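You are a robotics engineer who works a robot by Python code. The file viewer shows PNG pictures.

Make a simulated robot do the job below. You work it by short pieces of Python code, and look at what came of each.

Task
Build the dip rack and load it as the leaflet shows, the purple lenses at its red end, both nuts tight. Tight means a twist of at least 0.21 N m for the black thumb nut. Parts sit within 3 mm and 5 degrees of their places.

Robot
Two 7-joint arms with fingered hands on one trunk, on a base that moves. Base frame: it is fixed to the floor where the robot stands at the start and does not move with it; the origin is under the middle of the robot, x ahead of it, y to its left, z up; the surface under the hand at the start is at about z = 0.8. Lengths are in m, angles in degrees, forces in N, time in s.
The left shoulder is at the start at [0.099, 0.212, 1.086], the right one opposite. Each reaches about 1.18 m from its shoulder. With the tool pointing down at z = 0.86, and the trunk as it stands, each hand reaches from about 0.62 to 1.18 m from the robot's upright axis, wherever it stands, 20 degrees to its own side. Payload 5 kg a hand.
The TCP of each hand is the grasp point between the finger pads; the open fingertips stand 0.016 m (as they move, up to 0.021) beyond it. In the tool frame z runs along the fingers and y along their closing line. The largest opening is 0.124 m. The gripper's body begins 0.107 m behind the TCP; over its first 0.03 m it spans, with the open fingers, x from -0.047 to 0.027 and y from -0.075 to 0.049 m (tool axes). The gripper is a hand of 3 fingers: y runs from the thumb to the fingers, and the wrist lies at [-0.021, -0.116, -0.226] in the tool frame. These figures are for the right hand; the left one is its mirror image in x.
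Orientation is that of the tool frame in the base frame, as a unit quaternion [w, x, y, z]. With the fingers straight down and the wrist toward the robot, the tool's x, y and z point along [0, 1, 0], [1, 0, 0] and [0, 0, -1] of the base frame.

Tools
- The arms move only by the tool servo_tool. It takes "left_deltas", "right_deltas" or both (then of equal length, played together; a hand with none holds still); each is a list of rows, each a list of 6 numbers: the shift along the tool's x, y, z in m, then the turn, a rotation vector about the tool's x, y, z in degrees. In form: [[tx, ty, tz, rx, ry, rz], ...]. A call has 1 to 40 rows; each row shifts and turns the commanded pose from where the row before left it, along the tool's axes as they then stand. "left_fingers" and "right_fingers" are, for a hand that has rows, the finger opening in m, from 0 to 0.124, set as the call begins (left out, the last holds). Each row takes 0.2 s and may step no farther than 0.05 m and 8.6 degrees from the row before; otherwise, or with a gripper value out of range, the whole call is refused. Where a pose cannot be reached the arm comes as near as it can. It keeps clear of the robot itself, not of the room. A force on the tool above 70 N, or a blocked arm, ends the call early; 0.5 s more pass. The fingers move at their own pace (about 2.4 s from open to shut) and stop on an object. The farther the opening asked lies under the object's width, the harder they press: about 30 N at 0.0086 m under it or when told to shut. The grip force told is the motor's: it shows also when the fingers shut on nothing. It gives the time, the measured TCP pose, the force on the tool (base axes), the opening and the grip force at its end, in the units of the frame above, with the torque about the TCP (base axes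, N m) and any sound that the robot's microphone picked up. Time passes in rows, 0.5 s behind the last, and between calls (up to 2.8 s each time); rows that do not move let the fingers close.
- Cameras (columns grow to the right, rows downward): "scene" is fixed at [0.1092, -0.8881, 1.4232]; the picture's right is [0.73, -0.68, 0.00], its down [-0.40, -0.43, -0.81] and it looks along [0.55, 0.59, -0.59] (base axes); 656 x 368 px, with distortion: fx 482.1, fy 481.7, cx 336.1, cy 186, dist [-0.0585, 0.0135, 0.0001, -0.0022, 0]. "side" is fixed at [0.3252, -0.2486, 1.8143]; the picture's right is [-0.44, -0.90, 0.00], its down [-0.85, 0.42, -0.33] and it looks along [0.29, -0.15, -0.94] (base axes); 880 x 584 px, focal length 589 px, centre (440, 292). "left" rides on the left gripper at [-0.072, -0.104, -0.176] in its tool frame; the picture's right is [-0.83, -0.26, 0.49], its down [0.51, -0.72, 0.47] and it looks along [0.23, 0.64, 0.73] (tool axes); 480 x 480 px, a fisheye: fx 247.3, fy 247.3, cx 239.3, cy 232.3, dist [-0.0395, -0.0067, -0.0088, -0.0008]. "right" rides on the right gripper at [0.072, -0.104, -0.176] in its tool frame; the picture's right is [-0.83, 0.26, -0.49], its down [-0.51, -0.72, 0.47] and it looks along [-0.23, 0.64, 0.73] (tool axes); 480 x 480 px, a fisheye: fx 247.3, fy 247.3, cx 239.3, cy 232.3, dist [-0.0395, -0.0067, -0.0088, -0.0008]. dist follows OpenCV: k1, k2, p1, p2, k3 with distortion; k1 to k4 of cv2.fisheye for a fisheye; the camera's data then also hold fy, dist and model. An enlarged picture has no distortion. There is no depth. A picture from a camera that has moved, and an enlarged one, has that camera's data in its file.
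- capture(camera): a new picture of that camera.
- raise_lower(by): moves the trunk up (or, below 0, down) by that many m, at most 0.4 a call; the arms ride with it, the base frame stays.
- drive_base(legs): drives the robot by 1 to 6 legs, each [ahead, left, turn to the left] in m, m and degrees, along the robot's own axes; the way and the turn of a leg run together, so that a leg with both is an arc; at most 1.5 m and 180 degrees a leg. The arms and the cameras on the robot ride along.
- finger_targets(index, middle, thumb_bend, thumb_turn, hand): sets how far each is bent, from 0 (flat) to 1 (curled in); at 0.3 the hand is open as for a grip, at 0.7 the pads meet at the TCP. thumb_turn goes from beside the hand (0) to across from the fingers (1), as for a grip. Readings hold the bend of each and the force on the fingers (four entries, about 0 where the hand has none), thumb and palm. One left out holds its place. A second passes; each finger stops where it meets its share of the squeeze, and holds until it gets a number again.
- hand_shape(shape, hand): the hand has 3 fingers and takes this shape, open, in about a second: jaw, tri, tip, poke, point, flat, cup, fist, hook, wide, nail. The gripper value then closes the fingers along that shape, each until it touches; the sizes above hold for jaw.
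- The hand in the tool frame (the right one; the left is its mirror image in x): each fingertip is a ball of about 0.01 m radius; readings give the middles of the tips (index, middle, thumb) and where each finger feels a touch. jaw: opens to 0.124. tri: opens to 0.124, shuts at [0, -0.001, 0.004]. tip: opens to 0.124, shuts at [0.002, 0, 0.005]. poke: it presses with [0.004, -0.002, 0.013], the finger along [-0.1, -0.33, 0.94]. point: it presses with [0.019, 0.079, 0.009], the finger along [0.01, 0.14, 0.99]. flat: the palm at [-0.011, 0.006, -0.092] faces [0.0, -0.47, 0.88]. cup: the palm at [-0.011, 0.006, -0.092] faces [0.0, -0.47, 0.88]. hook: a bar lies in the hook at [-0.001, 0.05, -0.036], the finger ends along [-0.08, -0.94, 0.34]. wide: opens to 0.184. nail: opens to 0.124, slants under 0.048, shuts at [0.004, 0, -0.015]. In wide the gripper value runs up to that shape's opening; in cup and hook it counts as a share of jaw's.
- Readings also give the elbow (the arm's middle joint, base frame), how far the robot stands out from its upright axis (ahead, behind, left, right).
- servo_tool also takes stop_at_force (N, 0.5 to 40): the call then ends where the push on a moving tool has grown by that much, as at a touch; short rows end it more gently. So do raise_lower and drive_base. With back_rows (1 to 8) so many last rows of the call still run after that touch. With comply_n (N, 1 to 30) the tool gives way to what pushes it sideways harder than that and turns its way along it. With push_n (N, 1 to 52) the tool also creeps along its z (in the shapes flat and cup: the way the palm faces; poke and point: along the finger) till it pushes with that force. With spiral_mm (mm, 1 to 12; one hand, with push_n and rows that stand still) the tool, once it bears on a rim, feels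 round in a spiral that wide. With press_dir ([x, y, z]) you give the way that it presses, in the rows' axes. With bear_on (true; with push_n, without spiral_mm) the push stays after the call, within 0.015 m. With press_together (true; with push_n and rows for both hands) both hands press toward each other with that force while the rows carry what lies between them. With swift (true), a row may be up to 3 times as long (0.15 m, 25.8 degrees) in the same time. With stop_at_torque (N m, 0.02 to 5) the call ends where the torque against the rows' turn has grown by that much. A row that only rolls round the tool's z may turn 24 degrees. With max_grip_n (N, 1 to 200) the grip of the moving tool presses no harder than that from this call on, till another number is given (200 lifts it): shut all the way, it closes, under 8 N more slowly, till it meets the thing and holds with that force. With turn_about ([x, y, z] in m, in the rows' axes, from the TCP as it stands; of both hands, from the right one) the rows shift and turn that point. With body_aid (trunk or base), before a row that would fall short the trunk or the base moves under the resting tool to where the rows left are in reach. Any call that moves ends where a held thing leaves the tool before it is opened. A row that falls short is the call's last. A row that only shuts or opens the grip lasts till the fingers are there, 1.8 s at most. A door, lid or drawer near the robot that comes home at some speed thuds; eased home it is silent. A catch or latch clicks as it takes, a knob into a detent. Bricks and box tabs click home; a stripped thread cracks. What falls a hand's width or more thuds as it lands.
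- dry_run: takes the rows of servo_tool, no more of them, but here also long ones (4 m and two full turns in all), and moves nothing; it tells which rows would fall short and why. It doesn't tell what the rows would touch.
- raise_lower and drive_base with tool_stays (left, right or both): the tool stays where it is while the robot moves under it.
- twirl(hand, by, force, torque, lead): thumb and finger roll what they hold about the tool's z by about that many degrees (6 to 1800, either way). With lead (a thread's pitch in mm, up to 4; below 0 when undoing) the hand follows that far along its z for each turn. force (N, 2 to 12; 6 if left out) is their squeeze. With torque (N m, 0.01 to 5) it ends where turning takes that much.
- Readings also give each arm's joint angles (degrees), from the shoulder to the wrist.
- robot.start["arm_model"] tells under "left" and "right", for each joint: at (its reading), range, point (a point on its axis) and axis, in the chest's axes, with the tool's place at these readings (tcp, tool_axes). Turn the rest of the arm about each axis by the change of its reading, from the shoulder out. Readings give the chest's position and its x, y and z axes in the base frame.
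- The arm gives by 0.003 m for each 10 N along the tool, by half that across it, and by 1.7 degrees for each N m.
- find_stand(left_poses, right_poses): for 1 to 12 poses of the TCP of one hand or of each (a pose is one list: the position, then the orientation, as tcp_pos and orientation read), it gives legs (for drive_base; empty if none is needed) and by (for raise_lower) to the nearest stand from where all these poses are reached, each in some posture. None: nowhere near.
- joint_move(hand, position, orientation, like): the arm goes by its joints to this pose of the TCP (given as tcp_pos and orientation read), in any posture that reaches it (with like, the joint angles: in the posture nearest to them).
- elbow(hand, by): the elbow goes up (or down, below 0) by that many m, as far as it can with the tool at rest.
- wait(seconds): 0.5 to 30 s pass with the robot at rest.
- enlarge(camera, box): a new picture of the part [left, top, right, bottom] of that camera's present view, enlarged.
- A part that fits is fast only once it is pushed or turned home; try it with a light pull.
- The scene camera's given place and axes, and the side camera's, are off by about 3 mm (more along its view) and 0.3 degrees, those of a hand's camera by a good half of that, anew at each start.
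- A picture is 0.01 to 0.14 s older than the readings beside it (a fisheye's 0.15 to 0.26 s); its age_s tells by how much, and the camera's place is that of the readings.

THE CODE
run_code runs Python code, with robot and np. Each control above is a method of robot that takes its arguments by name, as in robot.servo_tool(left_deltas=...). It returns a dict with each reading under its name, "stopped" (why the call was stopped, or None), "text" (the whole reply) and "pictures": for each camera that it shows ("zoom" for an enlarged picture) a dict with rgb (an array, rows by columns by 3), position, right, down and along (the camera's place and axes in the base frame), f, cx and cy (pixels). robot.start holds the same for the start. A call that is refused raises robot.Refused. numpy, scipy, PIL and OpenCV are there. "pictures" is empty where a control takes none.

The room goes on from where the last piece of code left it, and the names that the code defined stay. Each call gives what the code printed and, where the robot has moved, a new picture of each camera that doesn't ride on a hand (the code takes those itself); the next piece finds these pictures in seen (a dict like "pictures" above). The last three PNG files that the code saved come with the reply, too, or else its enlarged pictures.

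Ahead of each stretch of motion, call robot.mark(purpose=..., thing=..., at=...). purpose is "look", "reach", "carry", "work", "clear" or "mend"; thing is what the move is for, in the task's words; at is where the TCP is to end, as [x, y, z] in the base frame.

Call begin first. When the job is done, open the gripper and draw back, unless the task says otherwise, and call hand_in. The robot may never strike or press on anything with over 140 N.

Request:
begin()

```text
The code runs in /workdir/runs/start0.
t: 0.0
left_tcp_pos: [0.7884, -0.0914, 1.0786]
left_orientation: [0.0, 0.707, 0.707, 0.001]
left_contact_force: [-0.5, -0.6, -0.4]
left_moment: [-0.03, -0.01, -0.01]
left_finger_gap: 0.1236
left_finger_force: 0.1
left_shape: jaw
left_bend: [0.3, 0.3, 0.3, 0.97]
left_finger forces: [0.0, 0.1, 0.1, 0.1, 0.0, 0.0]
left_fingertips: [[-0.0087, 0.0713, 0.0041], [0.0161, 0.0707, 0.005], [-0.0002, -0.0718, 0.0025]]
left_joint angles: [115.8, 8.8, -48.5, 94.9, 40.0, -115.2, 56.0]
left_elbow: [0.572, 0.2585, 1.0247]
right_tcp_pos: [0.544, -0.6072, 1.0548]
right_orientation: [0.0, 0.707, 0.707, 0.0]
right_contact_force: [0.6, 0.2, 0.4]
right_moment: [0.0, -0.01, -0.02]
right_finger_gap: 0.1237
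right_finger_force: 0.1
right_shape: jaw
right_bend: [0.3, 0.3, 0.3, 0.97]
right_finger forces: [0.0, 0.1, 0.1, 0.0, 0.1, 0.0]
right_fingertips: [[0.0103, 0.0709, 0.004], [-0.0171, 0.0718, 0.0045], [-0.0007, -0.0722, 0.0016]]
right_joint angles: [47.0, 146.7, -37.6, 113.4, -15.8, 26.5, 146.1]
right_elbow: [0.0514, -0.4957, 1.4737]
trunk travel left (down, up): [-0.275, 0.288]
robot x, y, heading: [-0.0028, 0.0016, 0.3]
stands out: [0.885, 0.297, 0.342, 0.707]
chest position: [0.0824, 0.0002, 1.0974]
chest axes: [[0.8074, 0.0, -0.59], [0.0, 1.0, 0.0], [0.59, 0.0, 0.8074]]
at 0 s; pictures: scene, side
```

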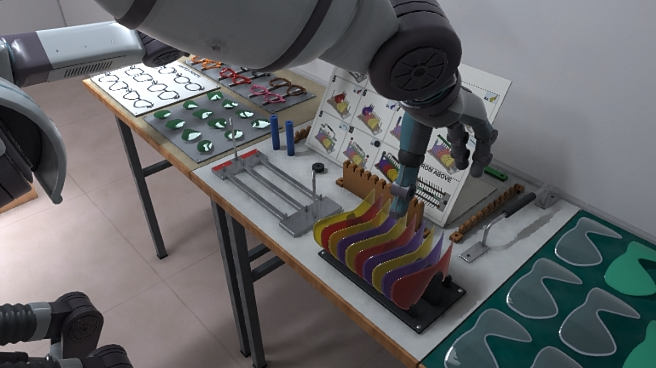

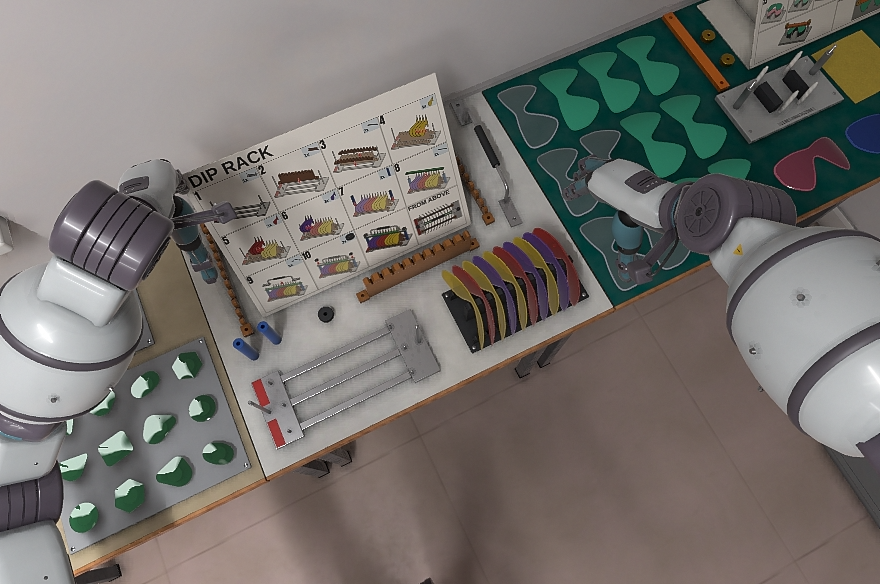

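```python
from PIL import Image
import os
def save(p,name,scale=1):
    im=Image.fromarray(p['rgb'] if isinstance(p,dict) else p)
    if scale!=1: im=im.resize((int(im.width*scale),int(im.height*scale)),Image.LANCZOS)
    im.save(name); return name
print(robot.start.keys())
r=robot.enlarge(camera='side',box=[180,60,480,320]); z=r['pictures']['zoom']; print(z['rgb'].shape,{k:v for k,v in z.items() if k!='rgb'}); save(z,'a.png')
r=robot.enlarge(camera='side',box=[220,240,480,460]); save(r['pictures']['zoom'],'b.png')
r=robot.enlarge(camera='side',box=[400,80,620,360]); save(r['pictures']['zoom'],'c.png')
```

```text
dict_keys(['stopped', 'text', 't', 'left_tcp_pos', 'left_orientation', 'left_contact_force', 'left_moment', 'left_finger_gap', 'left_finger_force', 'left_shape', 'left_bend', 'left_finger forces', 'left_fingertips', 'left_joint angles', 'left_elbow', 'right_tcp_pos', 'right_orientation', 'right_contact_force', 'right_moment', 'right_finger_gap', 'right_finger_force', 'right_shape', 'right_bend', 'right_finger forces', 'right_fingertips', 'right_joint angles', 'right_elbow', 'trunk travel left (down, up)', 'robot x, y, heading', 'stands out', 'chest position', 'chest axes', 'pictures', 'arm_model'])
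(584, 880, 3) {'position': array([ 0.3252, -0.2486,  1.8143]), 'right': array([-0.4442, -0.8959,  0.    ]), 'down': array([-0.8462,  0.4196, -0.3285]), 'along': array([ 0.2943, -0.1459, -0.9445]), 'f': 1322.8, 'cx': 687.1, 'cy': 521.1, 'age_s': 0.028}
at 0 s; pictures: a.png, b.png, c.png
```

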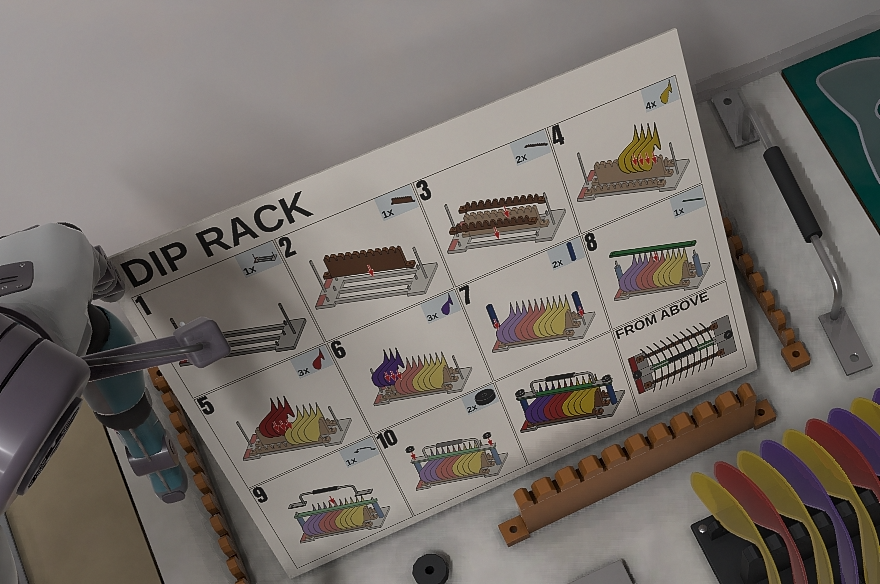

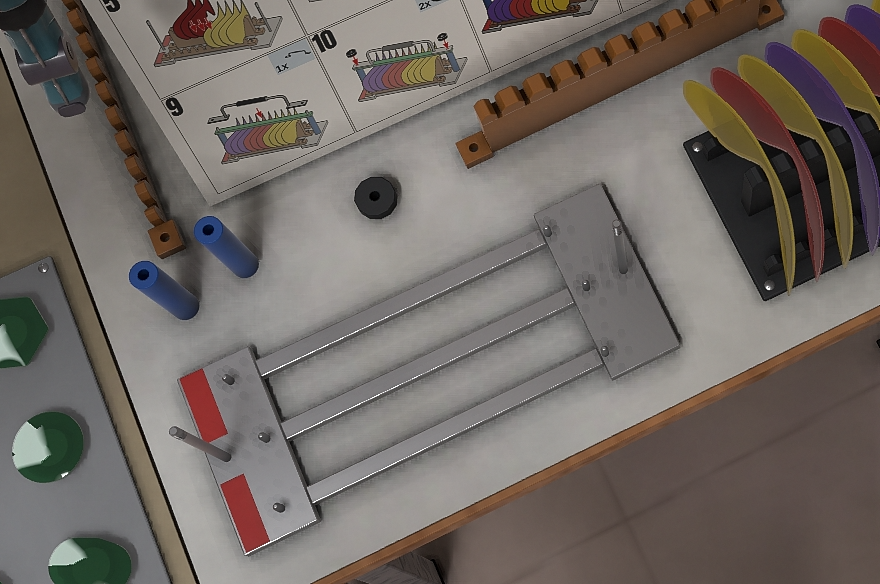

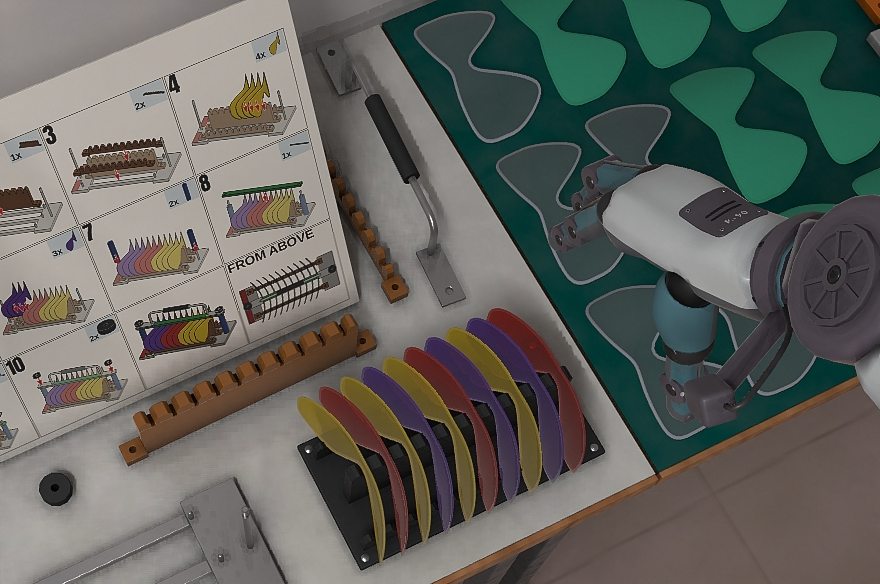

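```python
def zoom(cam,box,name=None):
    z=robot.enlarge(camera=cam,box=box)['pictures']['zoom']
    if name: save(z,name)
    return z
zoom('side',[255,110,395,205],'a.png');zoom('side',[345,85,485,180],'b.png');zoom('side',[345,160,485,255],'c.png')
```

```text
at 0 s; pictures: a.png, b.png, c.png
```

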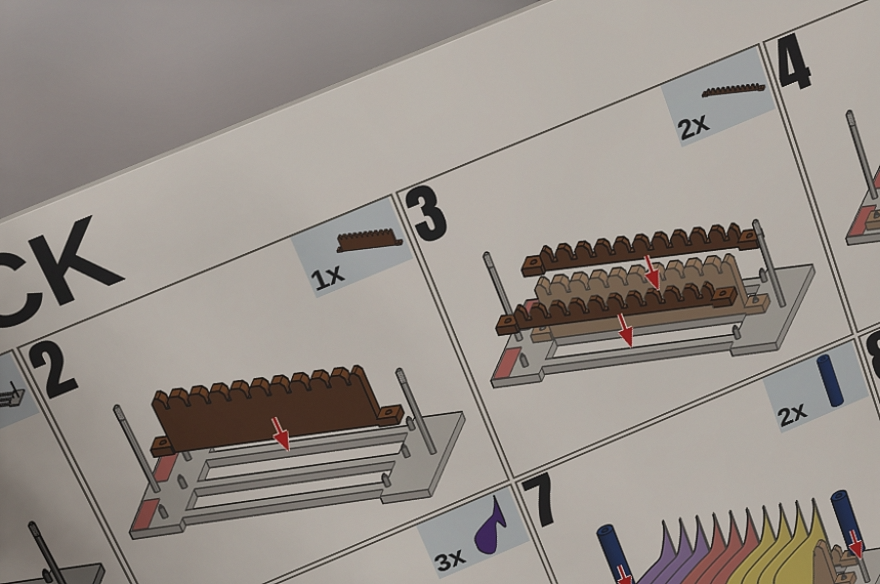

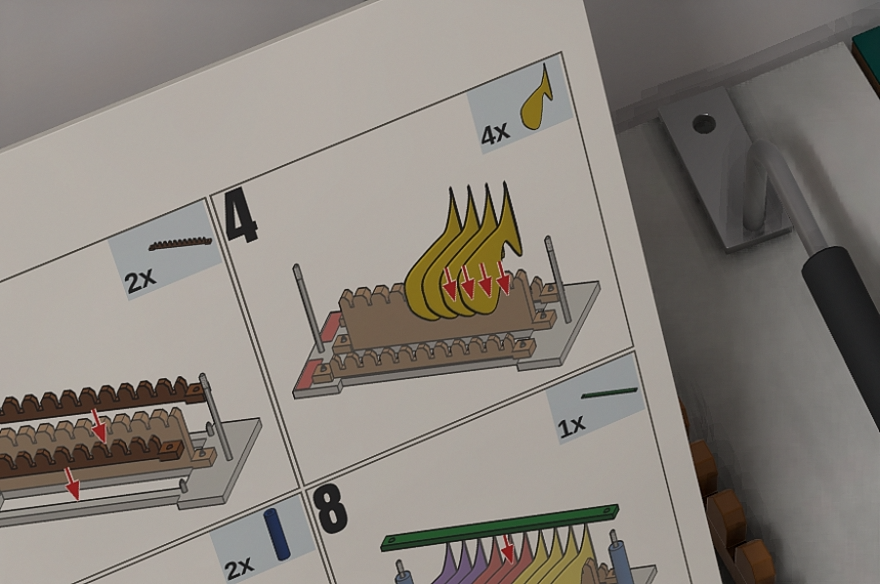

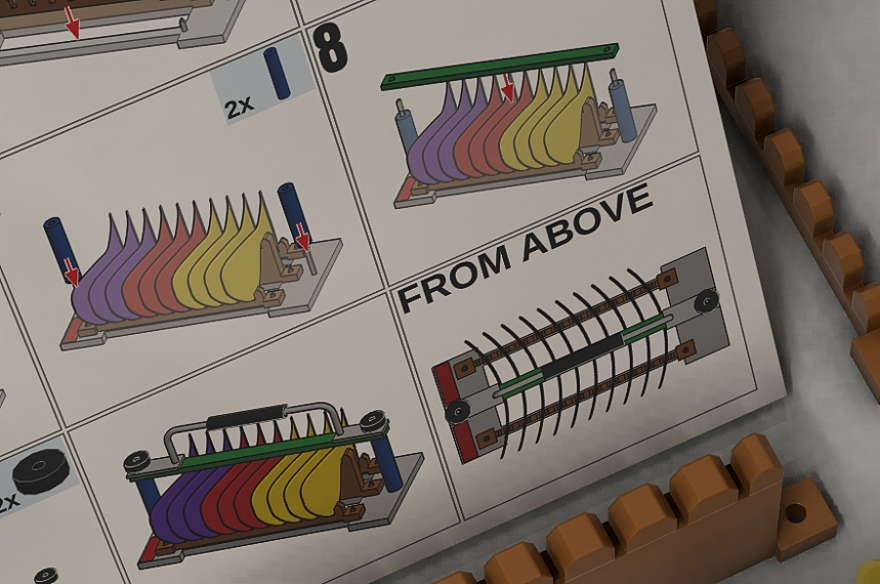

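```python
zoom('side',[230,215,370,310],'a.png');zoom('scene',[300,50,540,240],'b.png');zoom('scene',[190,100,380,250],'c.png')
```

```text
at 0 s; pictures: a.png, b.png, c.png
```

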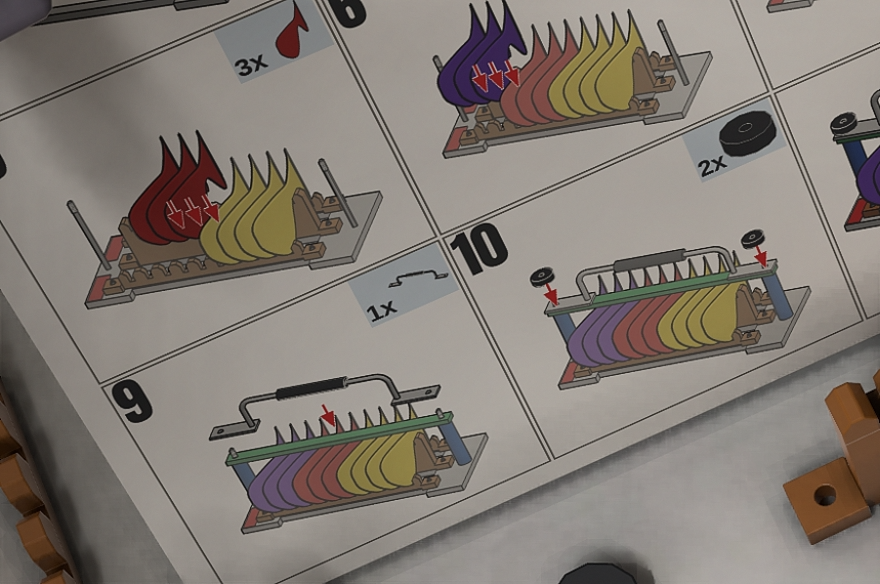

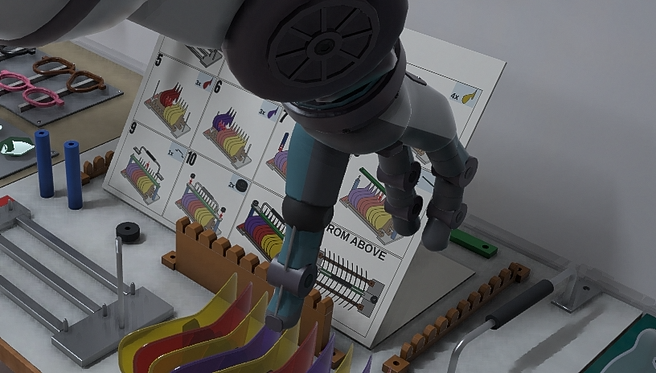

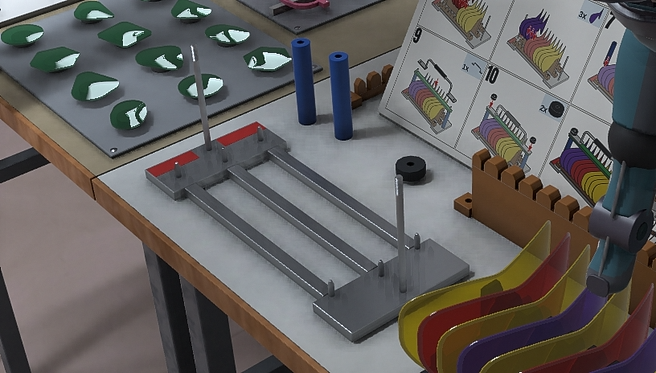

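```python
L=robot.capture(camera='left')['pictures']['left'];Rr=robot.capture(camera='right')['pictures']['right']
save(L,'a.png',2);save(Rr,'b.png',2)
print({k:v for k,v in L.items() if k!='rgb'})
zoom('scene',[440,130,580,270],'c.png')
print(robot.start['arm_model'])
```

```text
{'position': array([ 0.6836, -0.1632,  1.2546]), 'right': array([-0.2621, -0.8305, -0.4915]), 'down': array([-0.7216,  0.5069, -0.4717]), 'along': array([ 0.6408,  0.2311, -0.7321]), 'f': 247.3, 'cx': 239.3, 'cy': 232.3, 'fy': 247.3, 'dist': array([-0.0395, -0.0067, -0.0088, -0.0008]), 'model': 'fisheye', 'age_s': 0.195}
{'left': {'at': [115.81, 8.83, -48.47, 94.89, 40.02, -115.17, 55.98], 'range': [[-66.0, 170.0], [-23.0, 147.0], [-147.0, 147.0], [2.0, 144.0], [-164.0, 164.0], [-115.0, 115.0], [-172.0, 172.0]], 'point': [[0.02, 0.1279, 0.0], [0.02, 0.2117, 0.0], [0.1477, 0.2338, 0.0617], [0.4389, 0.2586, 0.2291], [0.4334, 0.1558, 0.3323], [0.3552, -0.0694, 0.5149], [0.4078, -0.0694, 0.4989]], 'axis': [[0.0, -1.0, 0.0], [-0.4354, 0.0, 0.9002], [-0.8896, -0.1535, -0.4302], [0.4176, -0.6552, -0.6296], [0.2604, 0.7501, -0.6079], [-0.24, -0.5596, -0.7933], [-0.9572, 0.0, 0.2896]], 'slides': [False, False, False, False, False, False, False], 'tcp': [0.5818, -0.0908, 0.4012], 'tool_axes': [[-0.0001, 1.0, -0.0001], [0.8073, 0.0001, 0.5902], [0.5902, 0.0, -0.8073]]}, 'right': {'at': [46.99, 146.68, -37.57, 113.41, -15.8, 26.52, 146.07], 'range': [[-66.0, 170.0], [-23.0, 147.0], [-147.0, 147.0], [2.0, 144.0], [-164.0, 164.0], [-115.0, 115.0], [-172.0, 172.0]], 'point': [[0.02, -0.128, 0.0], [0.02, -0.2117, 0.0], [-0.0677, -0.2906, 0.0818], [-0.2441, -0.4928, 0.2853], [-0.1169, -0.5535, 0.3226], [0.1725, -0.6283, 0.3513], [0.2252, -0.6283, 0.3354]], 'axis': [[0.0, -1.0, 0.0], [-0.6821, 0.0, -0.7313], [-0.611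, -0.5494, 0.5699], [0.0975, 0.6623, 0.7429], [0.9637, -0.2493, 0.0958], [0.1615, 0.8296, 0.5345], [0.9573, 0.0, -0.2892]], 'slides': [False, False, False, False, False, False, False], 'tcp': [0.3991, -0.607, 0.2377], 'tool_axes': [[0.0001, 1.0, 0.0001], [0.8071, -0.0001, 0.5904], [0.5904, 0.0001, -0.8071]]}}
at 0 s; pictures: a.png, b.png, c.png
```

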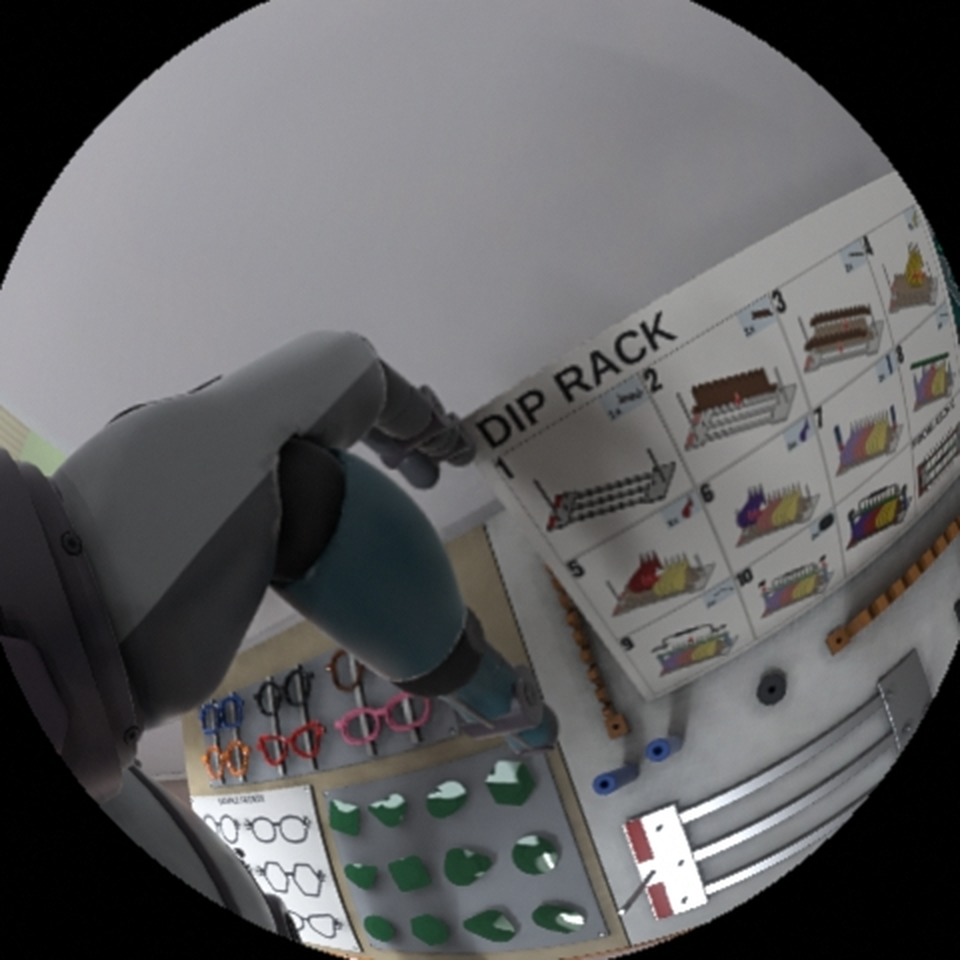

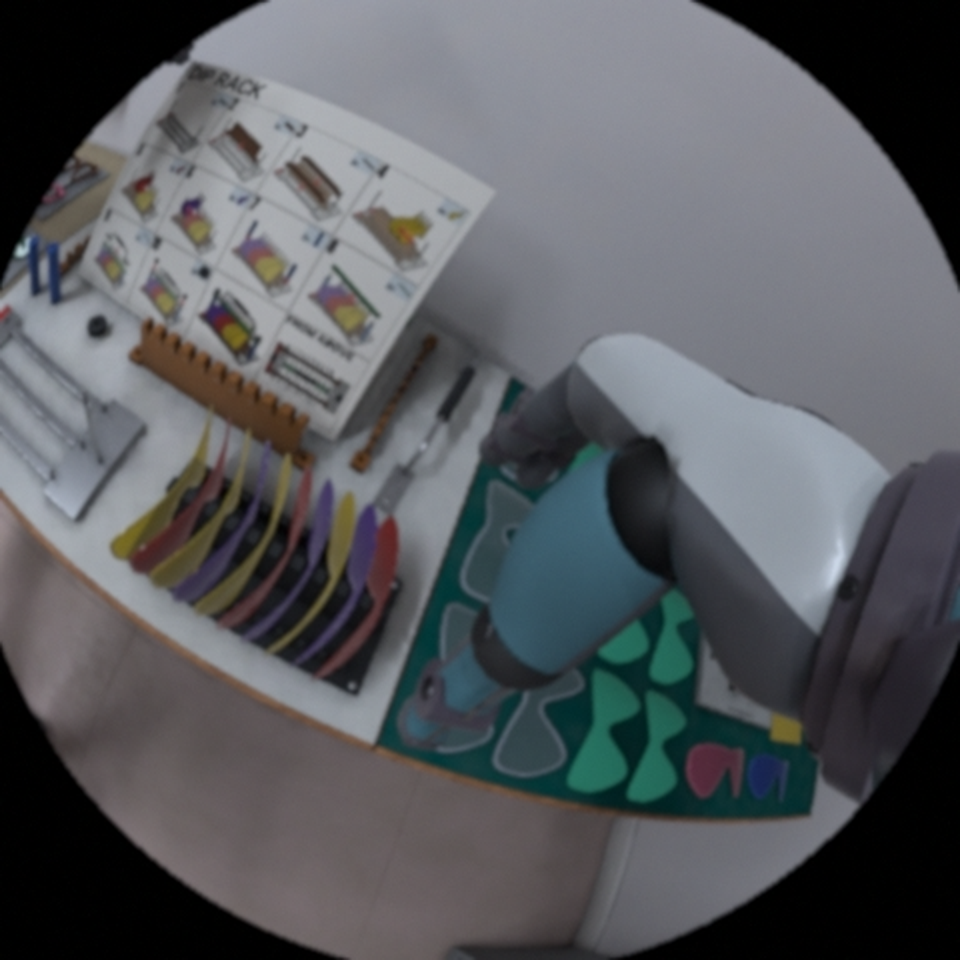

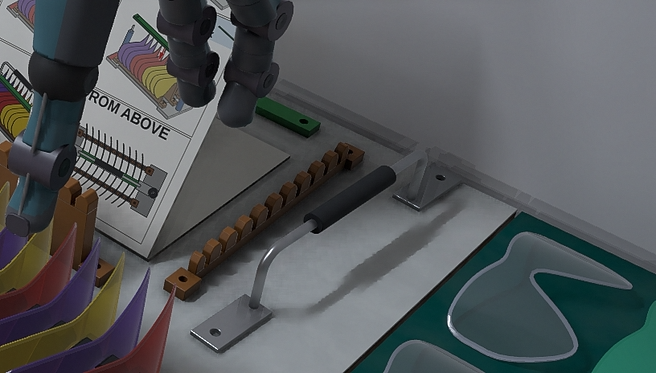

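```python
import cv2
from scipy.spatial.transform import Rotation as Rot
from PIL import ImageDraw
np.set_printoptions(precision=4,suppress=True,linewidth=150)
def camR(p): 
    R=np.array([p['right'],p['down'],p['along']],float)
    u,s,vt=np.linalg.svd(R); return u@vt
def ray(p,uv):
    u,v=uv; fy=p.get('fy',p['f'])
    K=np.array([[p['f'],0,p['cx']],[0,fy,p['cy']],[0,0,1.]])
    pt=np.array([[[u,v]]],float)
    if p.get('model')=='fisheye': x=cv2.fisheye.undistortPoints(pt,K,np.array(p['dist'],float))[0,0]
    elif 'dist' in p and p['dist'] is not None: x=cv2.undistortPoints(pt,K,np.array(p['dist'],float))[0,0]
    else: x=np.array([(u-p['cx'])/p['f'],(v-p['cy'])/fy])
    d=camR(p).T@np.array([x[0],x[1],1.]); return np.array(p['position'],float),d/np.linalg.norm(d)
def proj(p,P):
    P=np.atleast_2d(np.array(P,float)); X=(P-np.array(p['position']))@camR(p).T
    fy=p.get('fy',p['f'])
    if p.get('model')=='fisheye':
        r=np.hypot(X[:,0],X[:,1]); th=np.arctan2(r,X[:,2]); k=p['dist']
        td=th*(1+k[0]*th**2+k[1]*th**4+k[2]*th**6+k[3]*th**8); s=td/np.maximum(r,1e-9)
        x=X[:,0]*s;y=X[:,1]*s
    else:
        x=X[:,0]/X[:,2];y=X[:,1]/X[:,2]
        if p.get('dist') is not None:
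            k1,k2,p1,p2,k3=p['dist']; r2=x*x+y*y; c=1+k1*r2+k2*r2*r2+k3*r2**3
            x,y=x*c+2*p1*x*y+p2*(r2+2*x*x),y*c+p1*(r2+2*y*y)+2*p2*x*y
    return np.stack([p['f']*x+p['cx'],fy*y+p['cy']],1)
def onz(p,uv,z):
    o,d=ray(p,uv); return o+d*(z-o[2])/d[2]
def tri(*obs):
    A=np.zeros((3,3));b=np.zeros(3);rs=[]
    for p,uv in obs:
        o,d=ray(p,uv);M=np.eye(3)-np.outer(d,d);A+=M;b+=M@o;rs.append((o,M))
    X=np.linalg.solve(A,b); return X,[round(1000*np.linalg.norm(M@(X-o)),2) for o,M in rs]
S0=robot.start['pictures']['side'];C0=robot.start['pictures']['scene']
print({k:v for k,v in C0.items() if k!='rgb'})
sA=zoom('side',[235,355,345,455],'a.png');sB=zoom('side',[355,295,465,395],'b.png');cA=zoom('scene',[200,110,310,200],'c.png')
for z in (sA,sB,cA): print(z['rgb'].shape,z['f'],z['cx'],z['cy'])
```

```text
{'position': array([ 0.1092, -0.8881,  1.4232]), 'right': array([ 0.7343, -0.6788,  0.    ]), 'down': array([-0.3993, -0.432 , -0.8086]), 'along': array([ 0.5489,  0.5938, -0.5883]), 'f': 482.1, 'cx': 336.1, 'cy': 186.0, 'fy': 481.7, 'dist': array([-0.0585,  0.0135,  0.0001, -0.0022,  0.    ]), 'model': 'radial', 'age_s': 0.026}
(584, 880, 3) 3439.3 1316.0 -367.9
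(584, 880, 3) 3439.3 615.2 -17.5
(373, 656, 3) 1988.8 663.5 315.1
at 0 s; pictures: a.png, b.png, c.png
```

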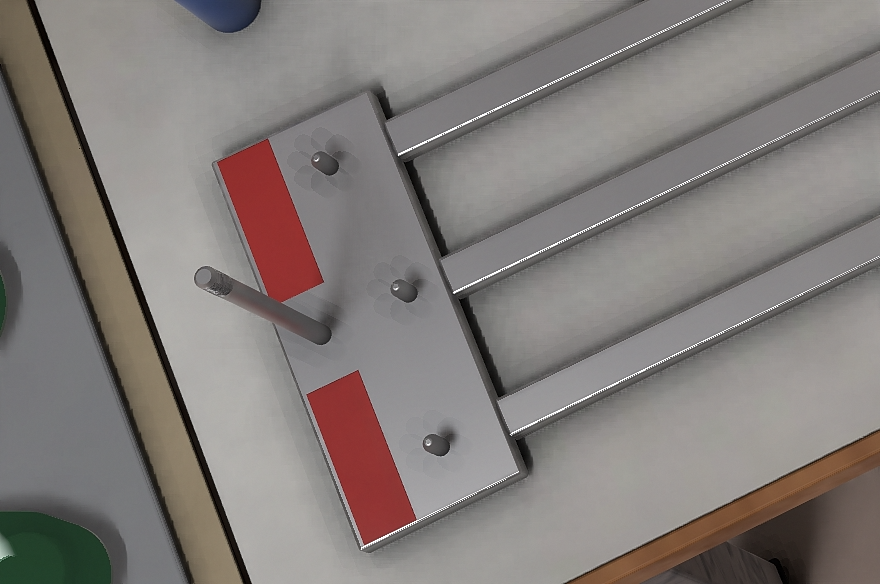

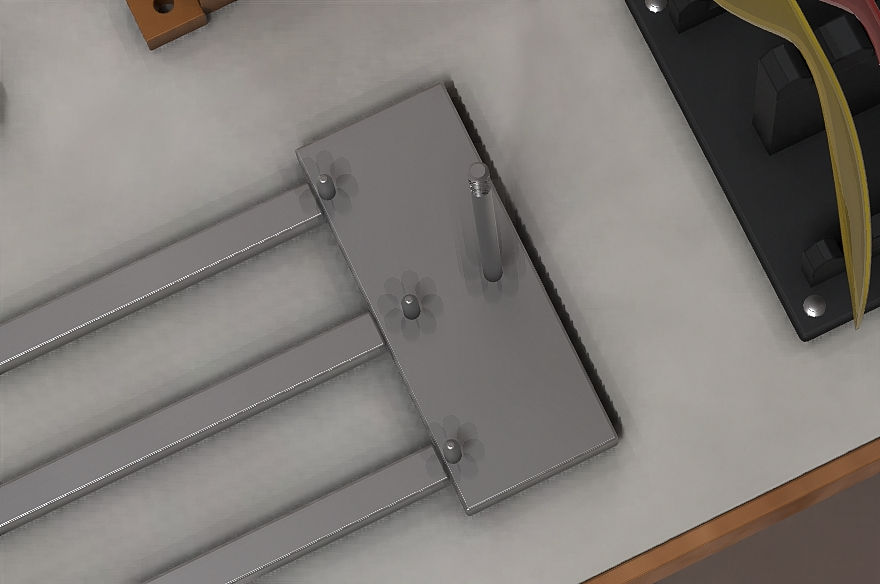

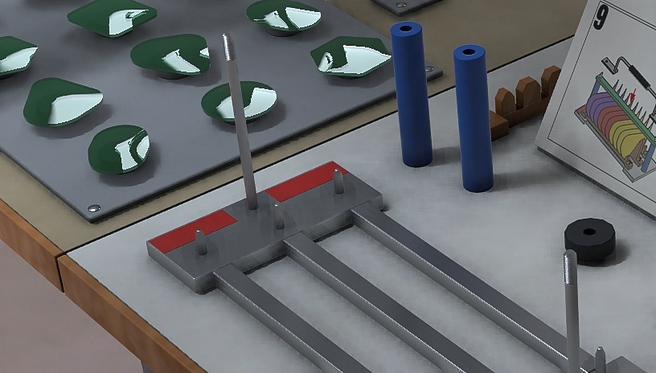

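```python
cB=zoom('scene',[265,150,375,245],'a.png');cL=zoom('scene',[305,180,475,340],'b.png');sL=zoom('side',[435,220,595,355],'c.png')
```

```text
at 0 s; pictures: a.png, b.png, c.png
```

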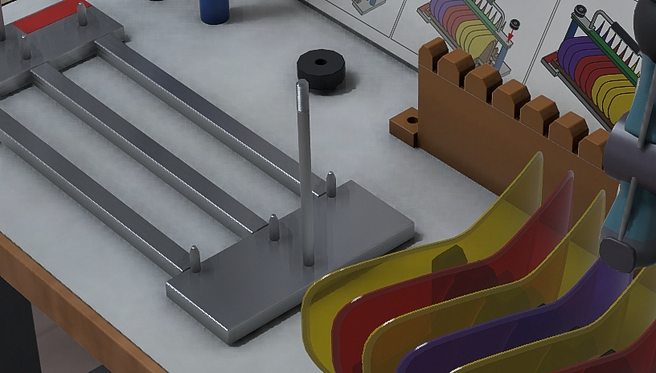

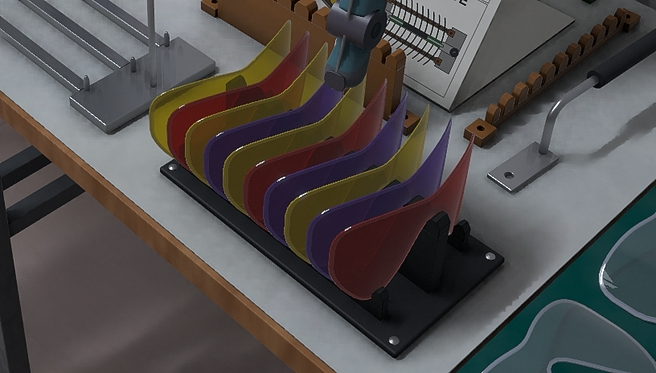

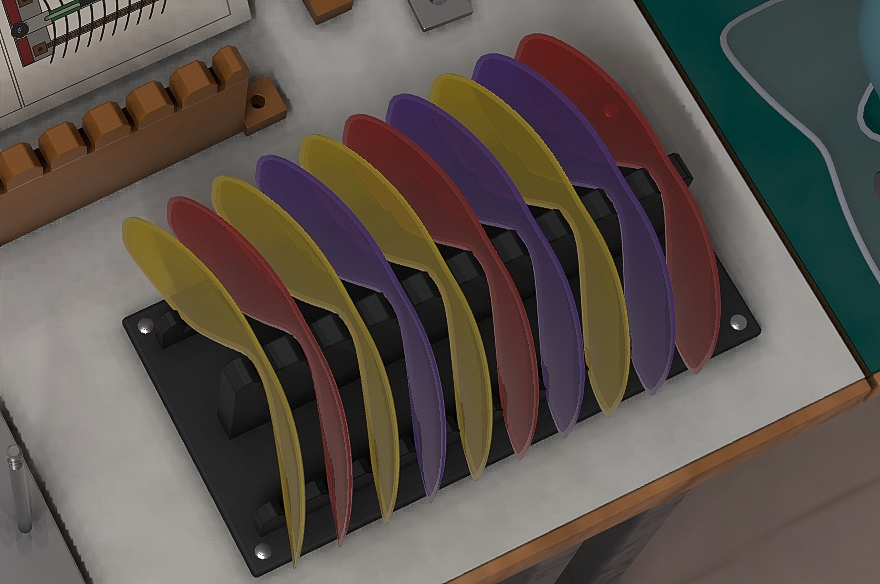

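```python
pts={
'rodL_top':((sA,(204,277)),(cA,(226,36))),
'rodR_top':((sB,(478,171)),(cB,(302,82))),
'pinL_far':((sA,(316,158)),(cA,(338,170))),
'pinL_mid':((sA,(396,286)),(cA,(278,205))),
'pinL_near':((sA,(428,441)),(cA,(199,231))),
'pinR_far':((sB,(323,178)),(cB,(331,172))),
'pinR_mid':((sB,(409,299)),(cB,(273,215))),
'pinR_near':((sB,(451,444)),(cB,(193,247))),
'cornerL_nearout':((sA,(362,548)),(cA,(147,242))),
'cornerL_farout':((sA,(214,163)),(cA,(333,160))),
'cornerR_nearout':((sB,(617,436)),(cB,(229,331))),
'cornerR_farout':((sB,(443,83)),(cB,(413,222))),
'cornerR_nearin':((sB,(468,510)),(cB,(167,283))),
'cornerR_farin':((sB,(297,150)),(cB,(351,180))),
}
for k,v in pts.items(): print(k,*tri(*v))
sC=zoom('side',[222,290,342,380],'a.png');sD=zoom('side',[345,220,495,320],'b.png');sE=zoom('side',[430,90,560,240],'c.png')
```

```text
rodL_top [ 0.5704 -0.0529  0.9298] [np.float64(0.37), np.float64(0.37)]
rodR_top [ 0.5695 -0.3288  0.9308] [np.float64(0.47), np.float64(0.47)]
pinL_far [ 0.6147 -0.0735  0.8378] [np.float64(0.86), np.float64(0.86)]
pinL_mid [ 0.5705 -0.0805  0.8375] [np.float64(0.64), np.float64(0.64)]
pinL_near [ 0.5263 -0.0726  0.8368] [np.float64(0.19), np.float64(0.19)]
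pinR_far [ 0.6139 -0.2956  0.8374] [np.float64(0.76), np.float64(0.76)]
pinR_mid [ 0.5694 -0.3026  0.8372] [np.float64(0.56), np.float64(0.56)]
pinR_near [ 0.5251 -0.295   0.8368] [np.float64(0.2), np.float64(0.2)]
cornerL_nearout [ 0.5101 -0.0426  0.8224] [np.float64(0.19), np.float64(0.19)]
cornerL_farout [ 0.6304 -0.0441  0.8245] [np.float64(0.86), np.float64(0.86)]
cornerR_nearout [ 0.5094 -0.3405  0.821 ] [np.float64(0.76), np.float64(0.76)]
cornerR_farout [ 0.6291 -0.3412  0.823 ] [np.float64(0.74), np.float64(0.74)]
cornerR_nearin [ 0.5092 -0.2921  0.8208] [np.float64(0.81), np.float64(0.81)]
cornerR_farin [ 0.6297 -0.293   0.8226] [np.float64(0.82), np.float64(0.82)]
at 0 s; pictures: a.png, b.png, c.png
```

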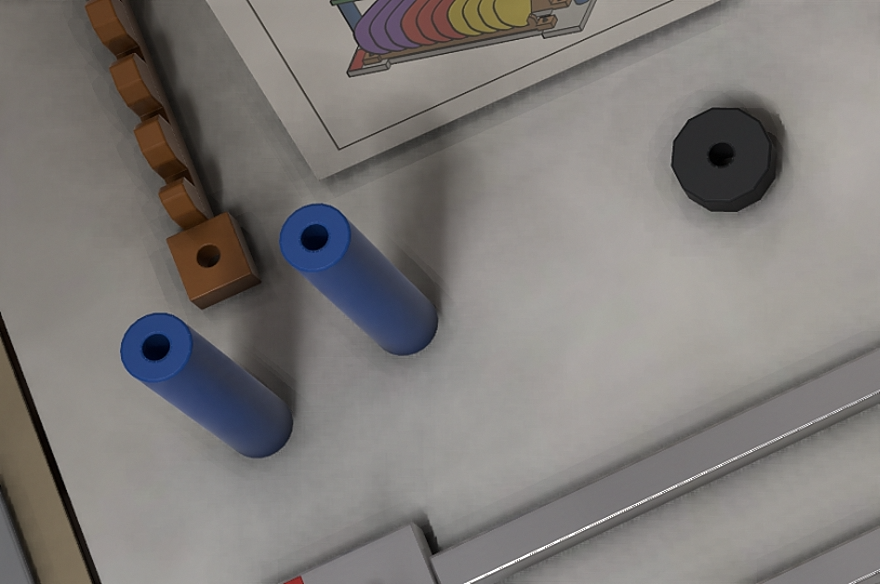

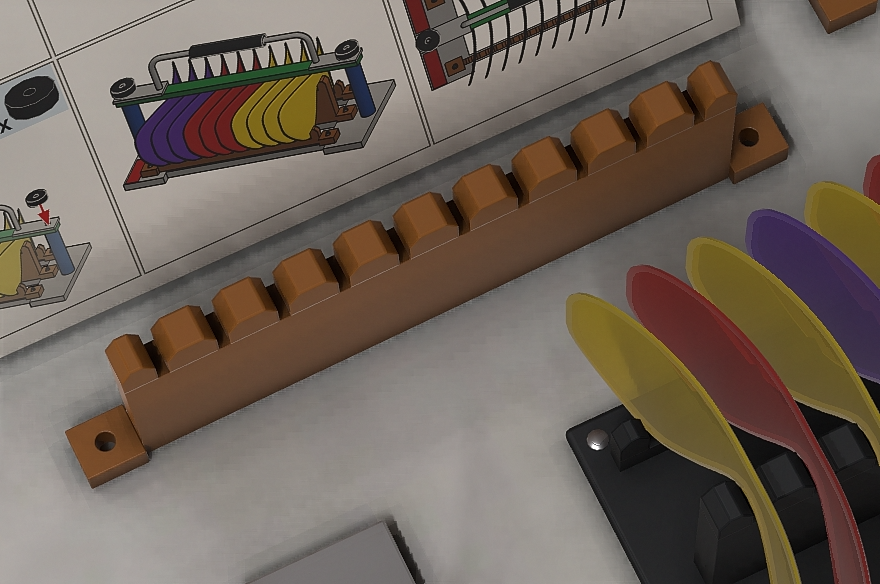

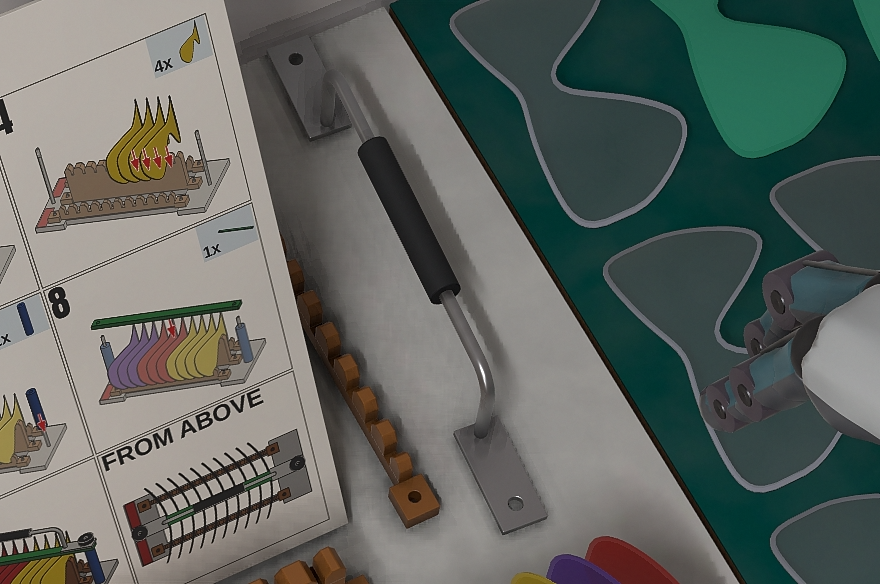

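```python
cC=zoom('scene',[325,145,445,250],'a.png');cD=zoom('scene',[430,155,570,275],'b.png');cE=zoom('scene',[420,50,540,200],'c.png')
```

```text
at 0 s; pictures: a.png, b.png, c.png
```

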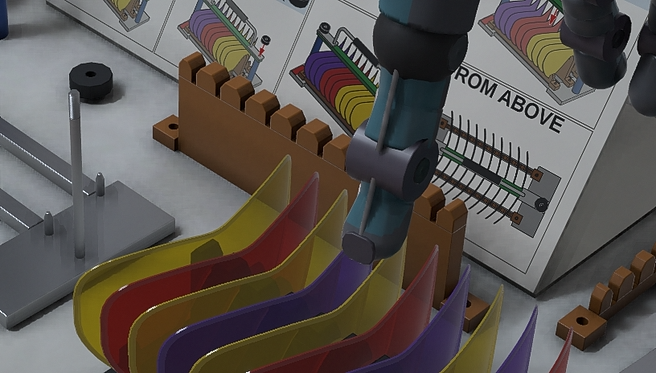

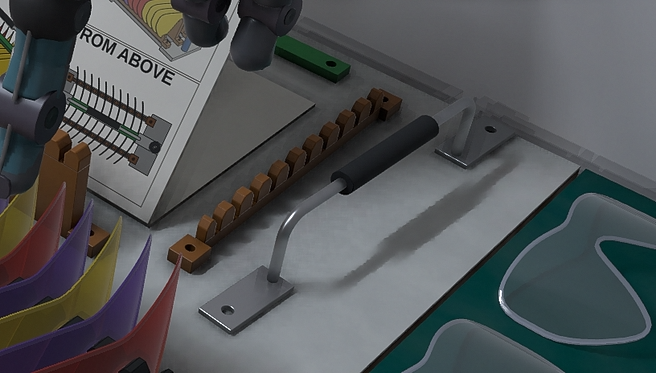

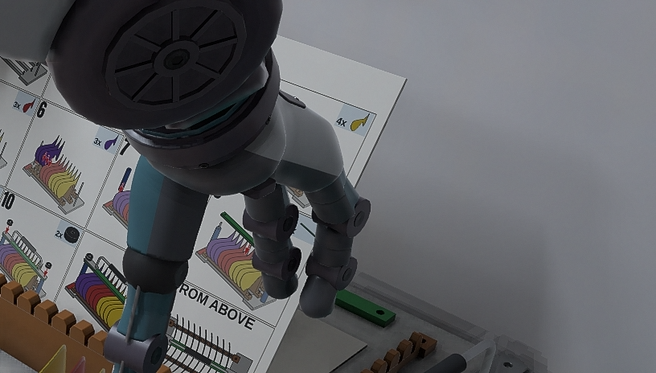

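```python
sF=zoom('side',[180,60,480,320])
pts={
'spacer1_top':((sC,(156,347)),(cA,(407,28))),
'spacer2_top':((sC,(314,237)),(cA,(470,51))),
'nut':((sC,(721,155)),(cA,(589,232))),
'nutB':((sC,(721,155)),(cB,(321,61))),
'tall_holeL':((sD,(105,441)),(cB,(411,120))),
'tall_holeL2':((sD,(105,441)),(cC,(174,126))),
'tall_holeR':((sD,(749,137)),(cD,(92,234))),
'tall_topLtooth':((sD,(122,342)),(cB,(432,44))),
'lowR_holeNear':((sE,(414,497)),(cD,(189,247))),
'handle_holeNear':((sE,(516,504)),(cD,(227,309))),
'handle_holeFar':((sE,(296,59)),(cD,(490,129))),
'handle_gripNear':((sE,(446,293)),(cD,(340,183))),
'handle_gripFar':((sE,(372,143)),(cD,(430,125))),
'leaf_botR':((sE,(348,523)),(cD,(149,222))),
'leaf_topR':((sF,(676,29)),(cE,(406,78))),
'leaf_botL':((sC,(318,179)),(cA,(537,147))),
}
for k,v in pts.items(): print(k,*tri(*v))
print('leaf topL', onz(sF,(112,255),1.05))
for z in (0.81,0.812):
  print(z,'spacer base',onz(sC,(262,428),z),onz(cA,(417,160),z),onz(sC,(408,323),z),onz(cA,(478,185),z))
print('green hole',onz(cD,(331,64),0.818),'green left',onz(cD,(280,40),0.818))
print('lowR far hole',onz(cD,(384,98),0.822))
print('stand base corner',onz(cD,(316,104),0.812))
print('table far corner',onz(cD,(580,169),0.81), onz(sE,(392,8),0.81))
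print('lowL near hole',onz(sC,(208,257),0.822))
```

```text
spacer1_top [ 0.6759 -0.0632  0.9002] [np.float64(0.84), np.float64(0.84)]
spacer2_top [ 0.6851 -0.108   0.9002] [np.float64(0.91), np.float64(0.91)]
nut [ 0.6863 -0.2034  0.8275] [np.float64(0.81), np.float64(0.81)]
nutB [ 0.6863 -0.2036  0.8283] [np.float64(1.14), np.float64(1.14)]
tall_holeL [ 0.6895 -0.2758  0.8236] [np.float64(0.5), np.float64(0.5)]
tall_holeL2 [ 0.6901 -0.276   0.8235] [np.float64(1.07), np.float64(1.07)]
tall_holeR [ 0.6942 -0.4994  0.8207] [np.float64(1.78), np.float64(1.78)]
tall_topLtooth [ 0.693  -0.2901  0.8794] [np.float64(1.25), np.float64(1.25)]
lowR_holeNear [ 0.7267 -0.5484  0.8228] [np.float64(1.19), np.float64(1.19)]
handle_holeNear [ 0.704  -0.5924  0.8173] [np.float64(1.33), np.float64(1.33)]
handle_holeFar [ 0.9778 -0.6132  0.8187] [np.float64(1.98), np.float64(1.98)]
handle_gripNear [ 0.7974 -0.5994  0.8646] [np.float64(0.76), np.float64(0.76)]
handle_gripFar [ 0.8873 -0.607   0.8654] [np.float64(1.66), np.float64(1.66)]
leaf_botR [ 0.7307 -0.5153  0.819 ] [np.float64(1.89), np.float64(1.89)]
leaf_topR [ 0.8783 -0.5149  1.0747] [np.float64(1.86), np.float64(1.86)]
leaf_botL [ 0.7332 -0.1021  0.8165] [np.float64(1.23), np.float64(1.23)]
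leaf topL [ 0.8974 -0.1101  1.05  ]
0.81 spacer base [ 0.6759 -0.0624  0.81  ] [ 0.6801 -0.0573  0.81  ] [ 0.6857 -0.108   0.81  ] [ 0.6893 -0.1031  0.81  ]
0.812 spacer base [ 0.6752 -0.0628  0.812 ] [ 0.6783 -0.06    0.812 ] [ 0.6849 -0.1083  0.812 ] [ 0.6874 -0.1057  0.812 ]
green hole [ 0.9709 -0.4982  0.818 ] green left [ 0.9707 -0.4558  0.818 ]
lowR far hole [ 0.9556 -0.5482  0.822 ]
stand base corner [ 0.9282 -0.5139  0.812 ]
table far corner [ 0.9955 -0.6715  0.81  ] [ 0.9876 -0.6745  0.81  ]
lowL near hole [ 0.7224 -0.0681  0.822 ]
at 0 s; pictures: 026_zoom.png
```

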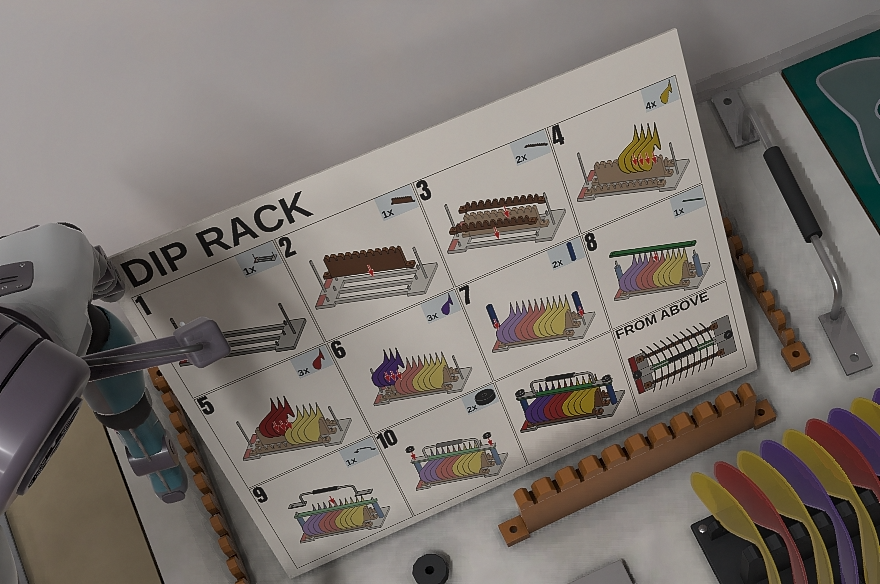

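```python
def gam(p,g=0.6):
    return (255*(p['rgb']/255.)**g).astype(np.uint8)
cF=zoom('scene',[470,150,580,215]);save(gam(cF),'a.png',1.5)
sG=zoom('side',[425,65,535,140]);save(gam(sG),'b.png')
cG=zoom('scene',[250,20,400,130]);save(gam(cG),'c.png',1.4)
```

```text
at 0 s; pictures: a.png, b.png, c.png
```

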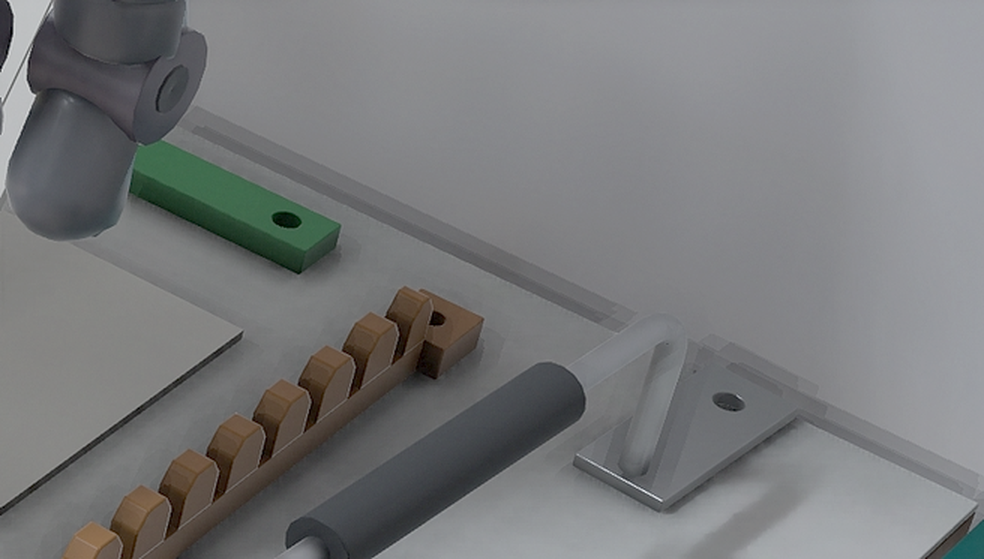

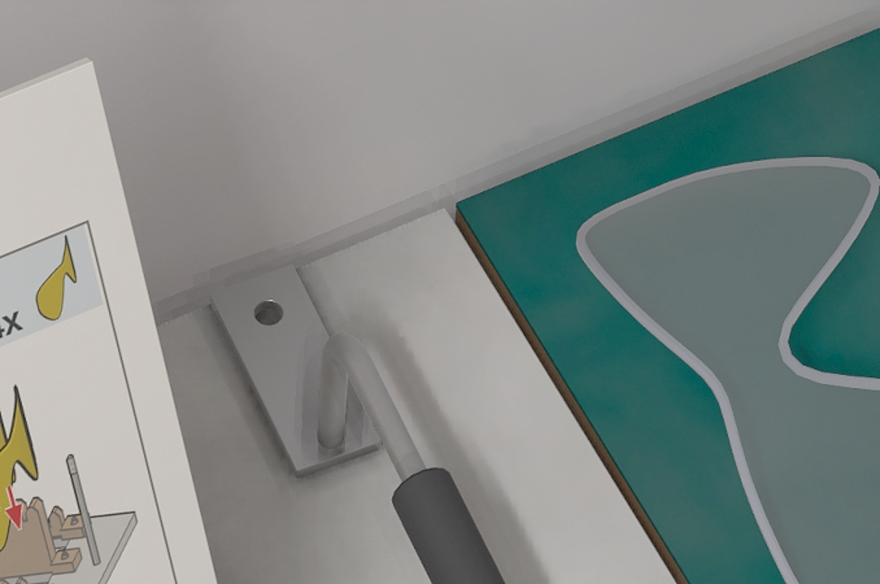

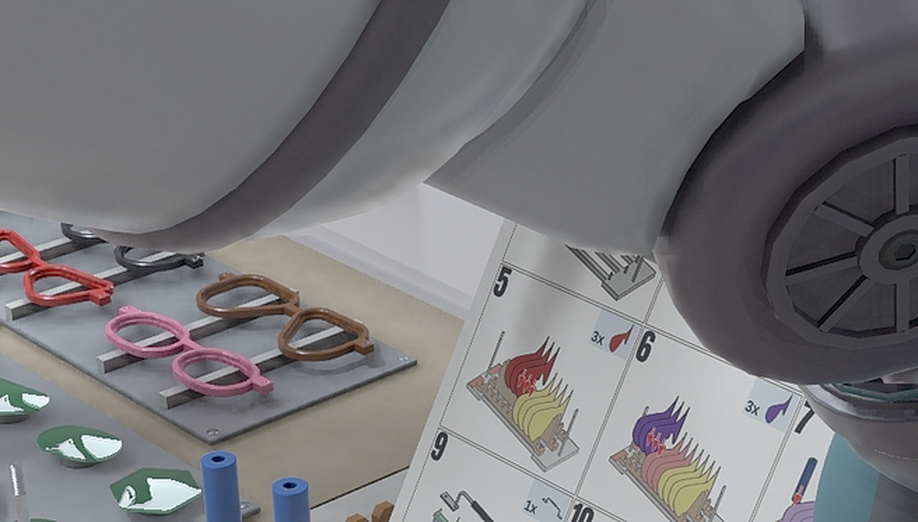

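```python
from scipy import ndimage as ndi
def hp(p,s1=2,s2=25,g=25):
    a=p['rgb'].astype(float).mean(2); d=ndi.gaussian_filter(a,s1)-ndi.gaussian_filter(a,s2)
    return np.clip(128+g*d,0,255).astype(np.uint8)
save(hp(S0),'a.png');save(hp(L,1.5,15),'b.png',2);save(hp(C0,1.5,20),'c.png',1.4)
```

```text
at 0 s; pictures: a.png, b.png, c.png
```

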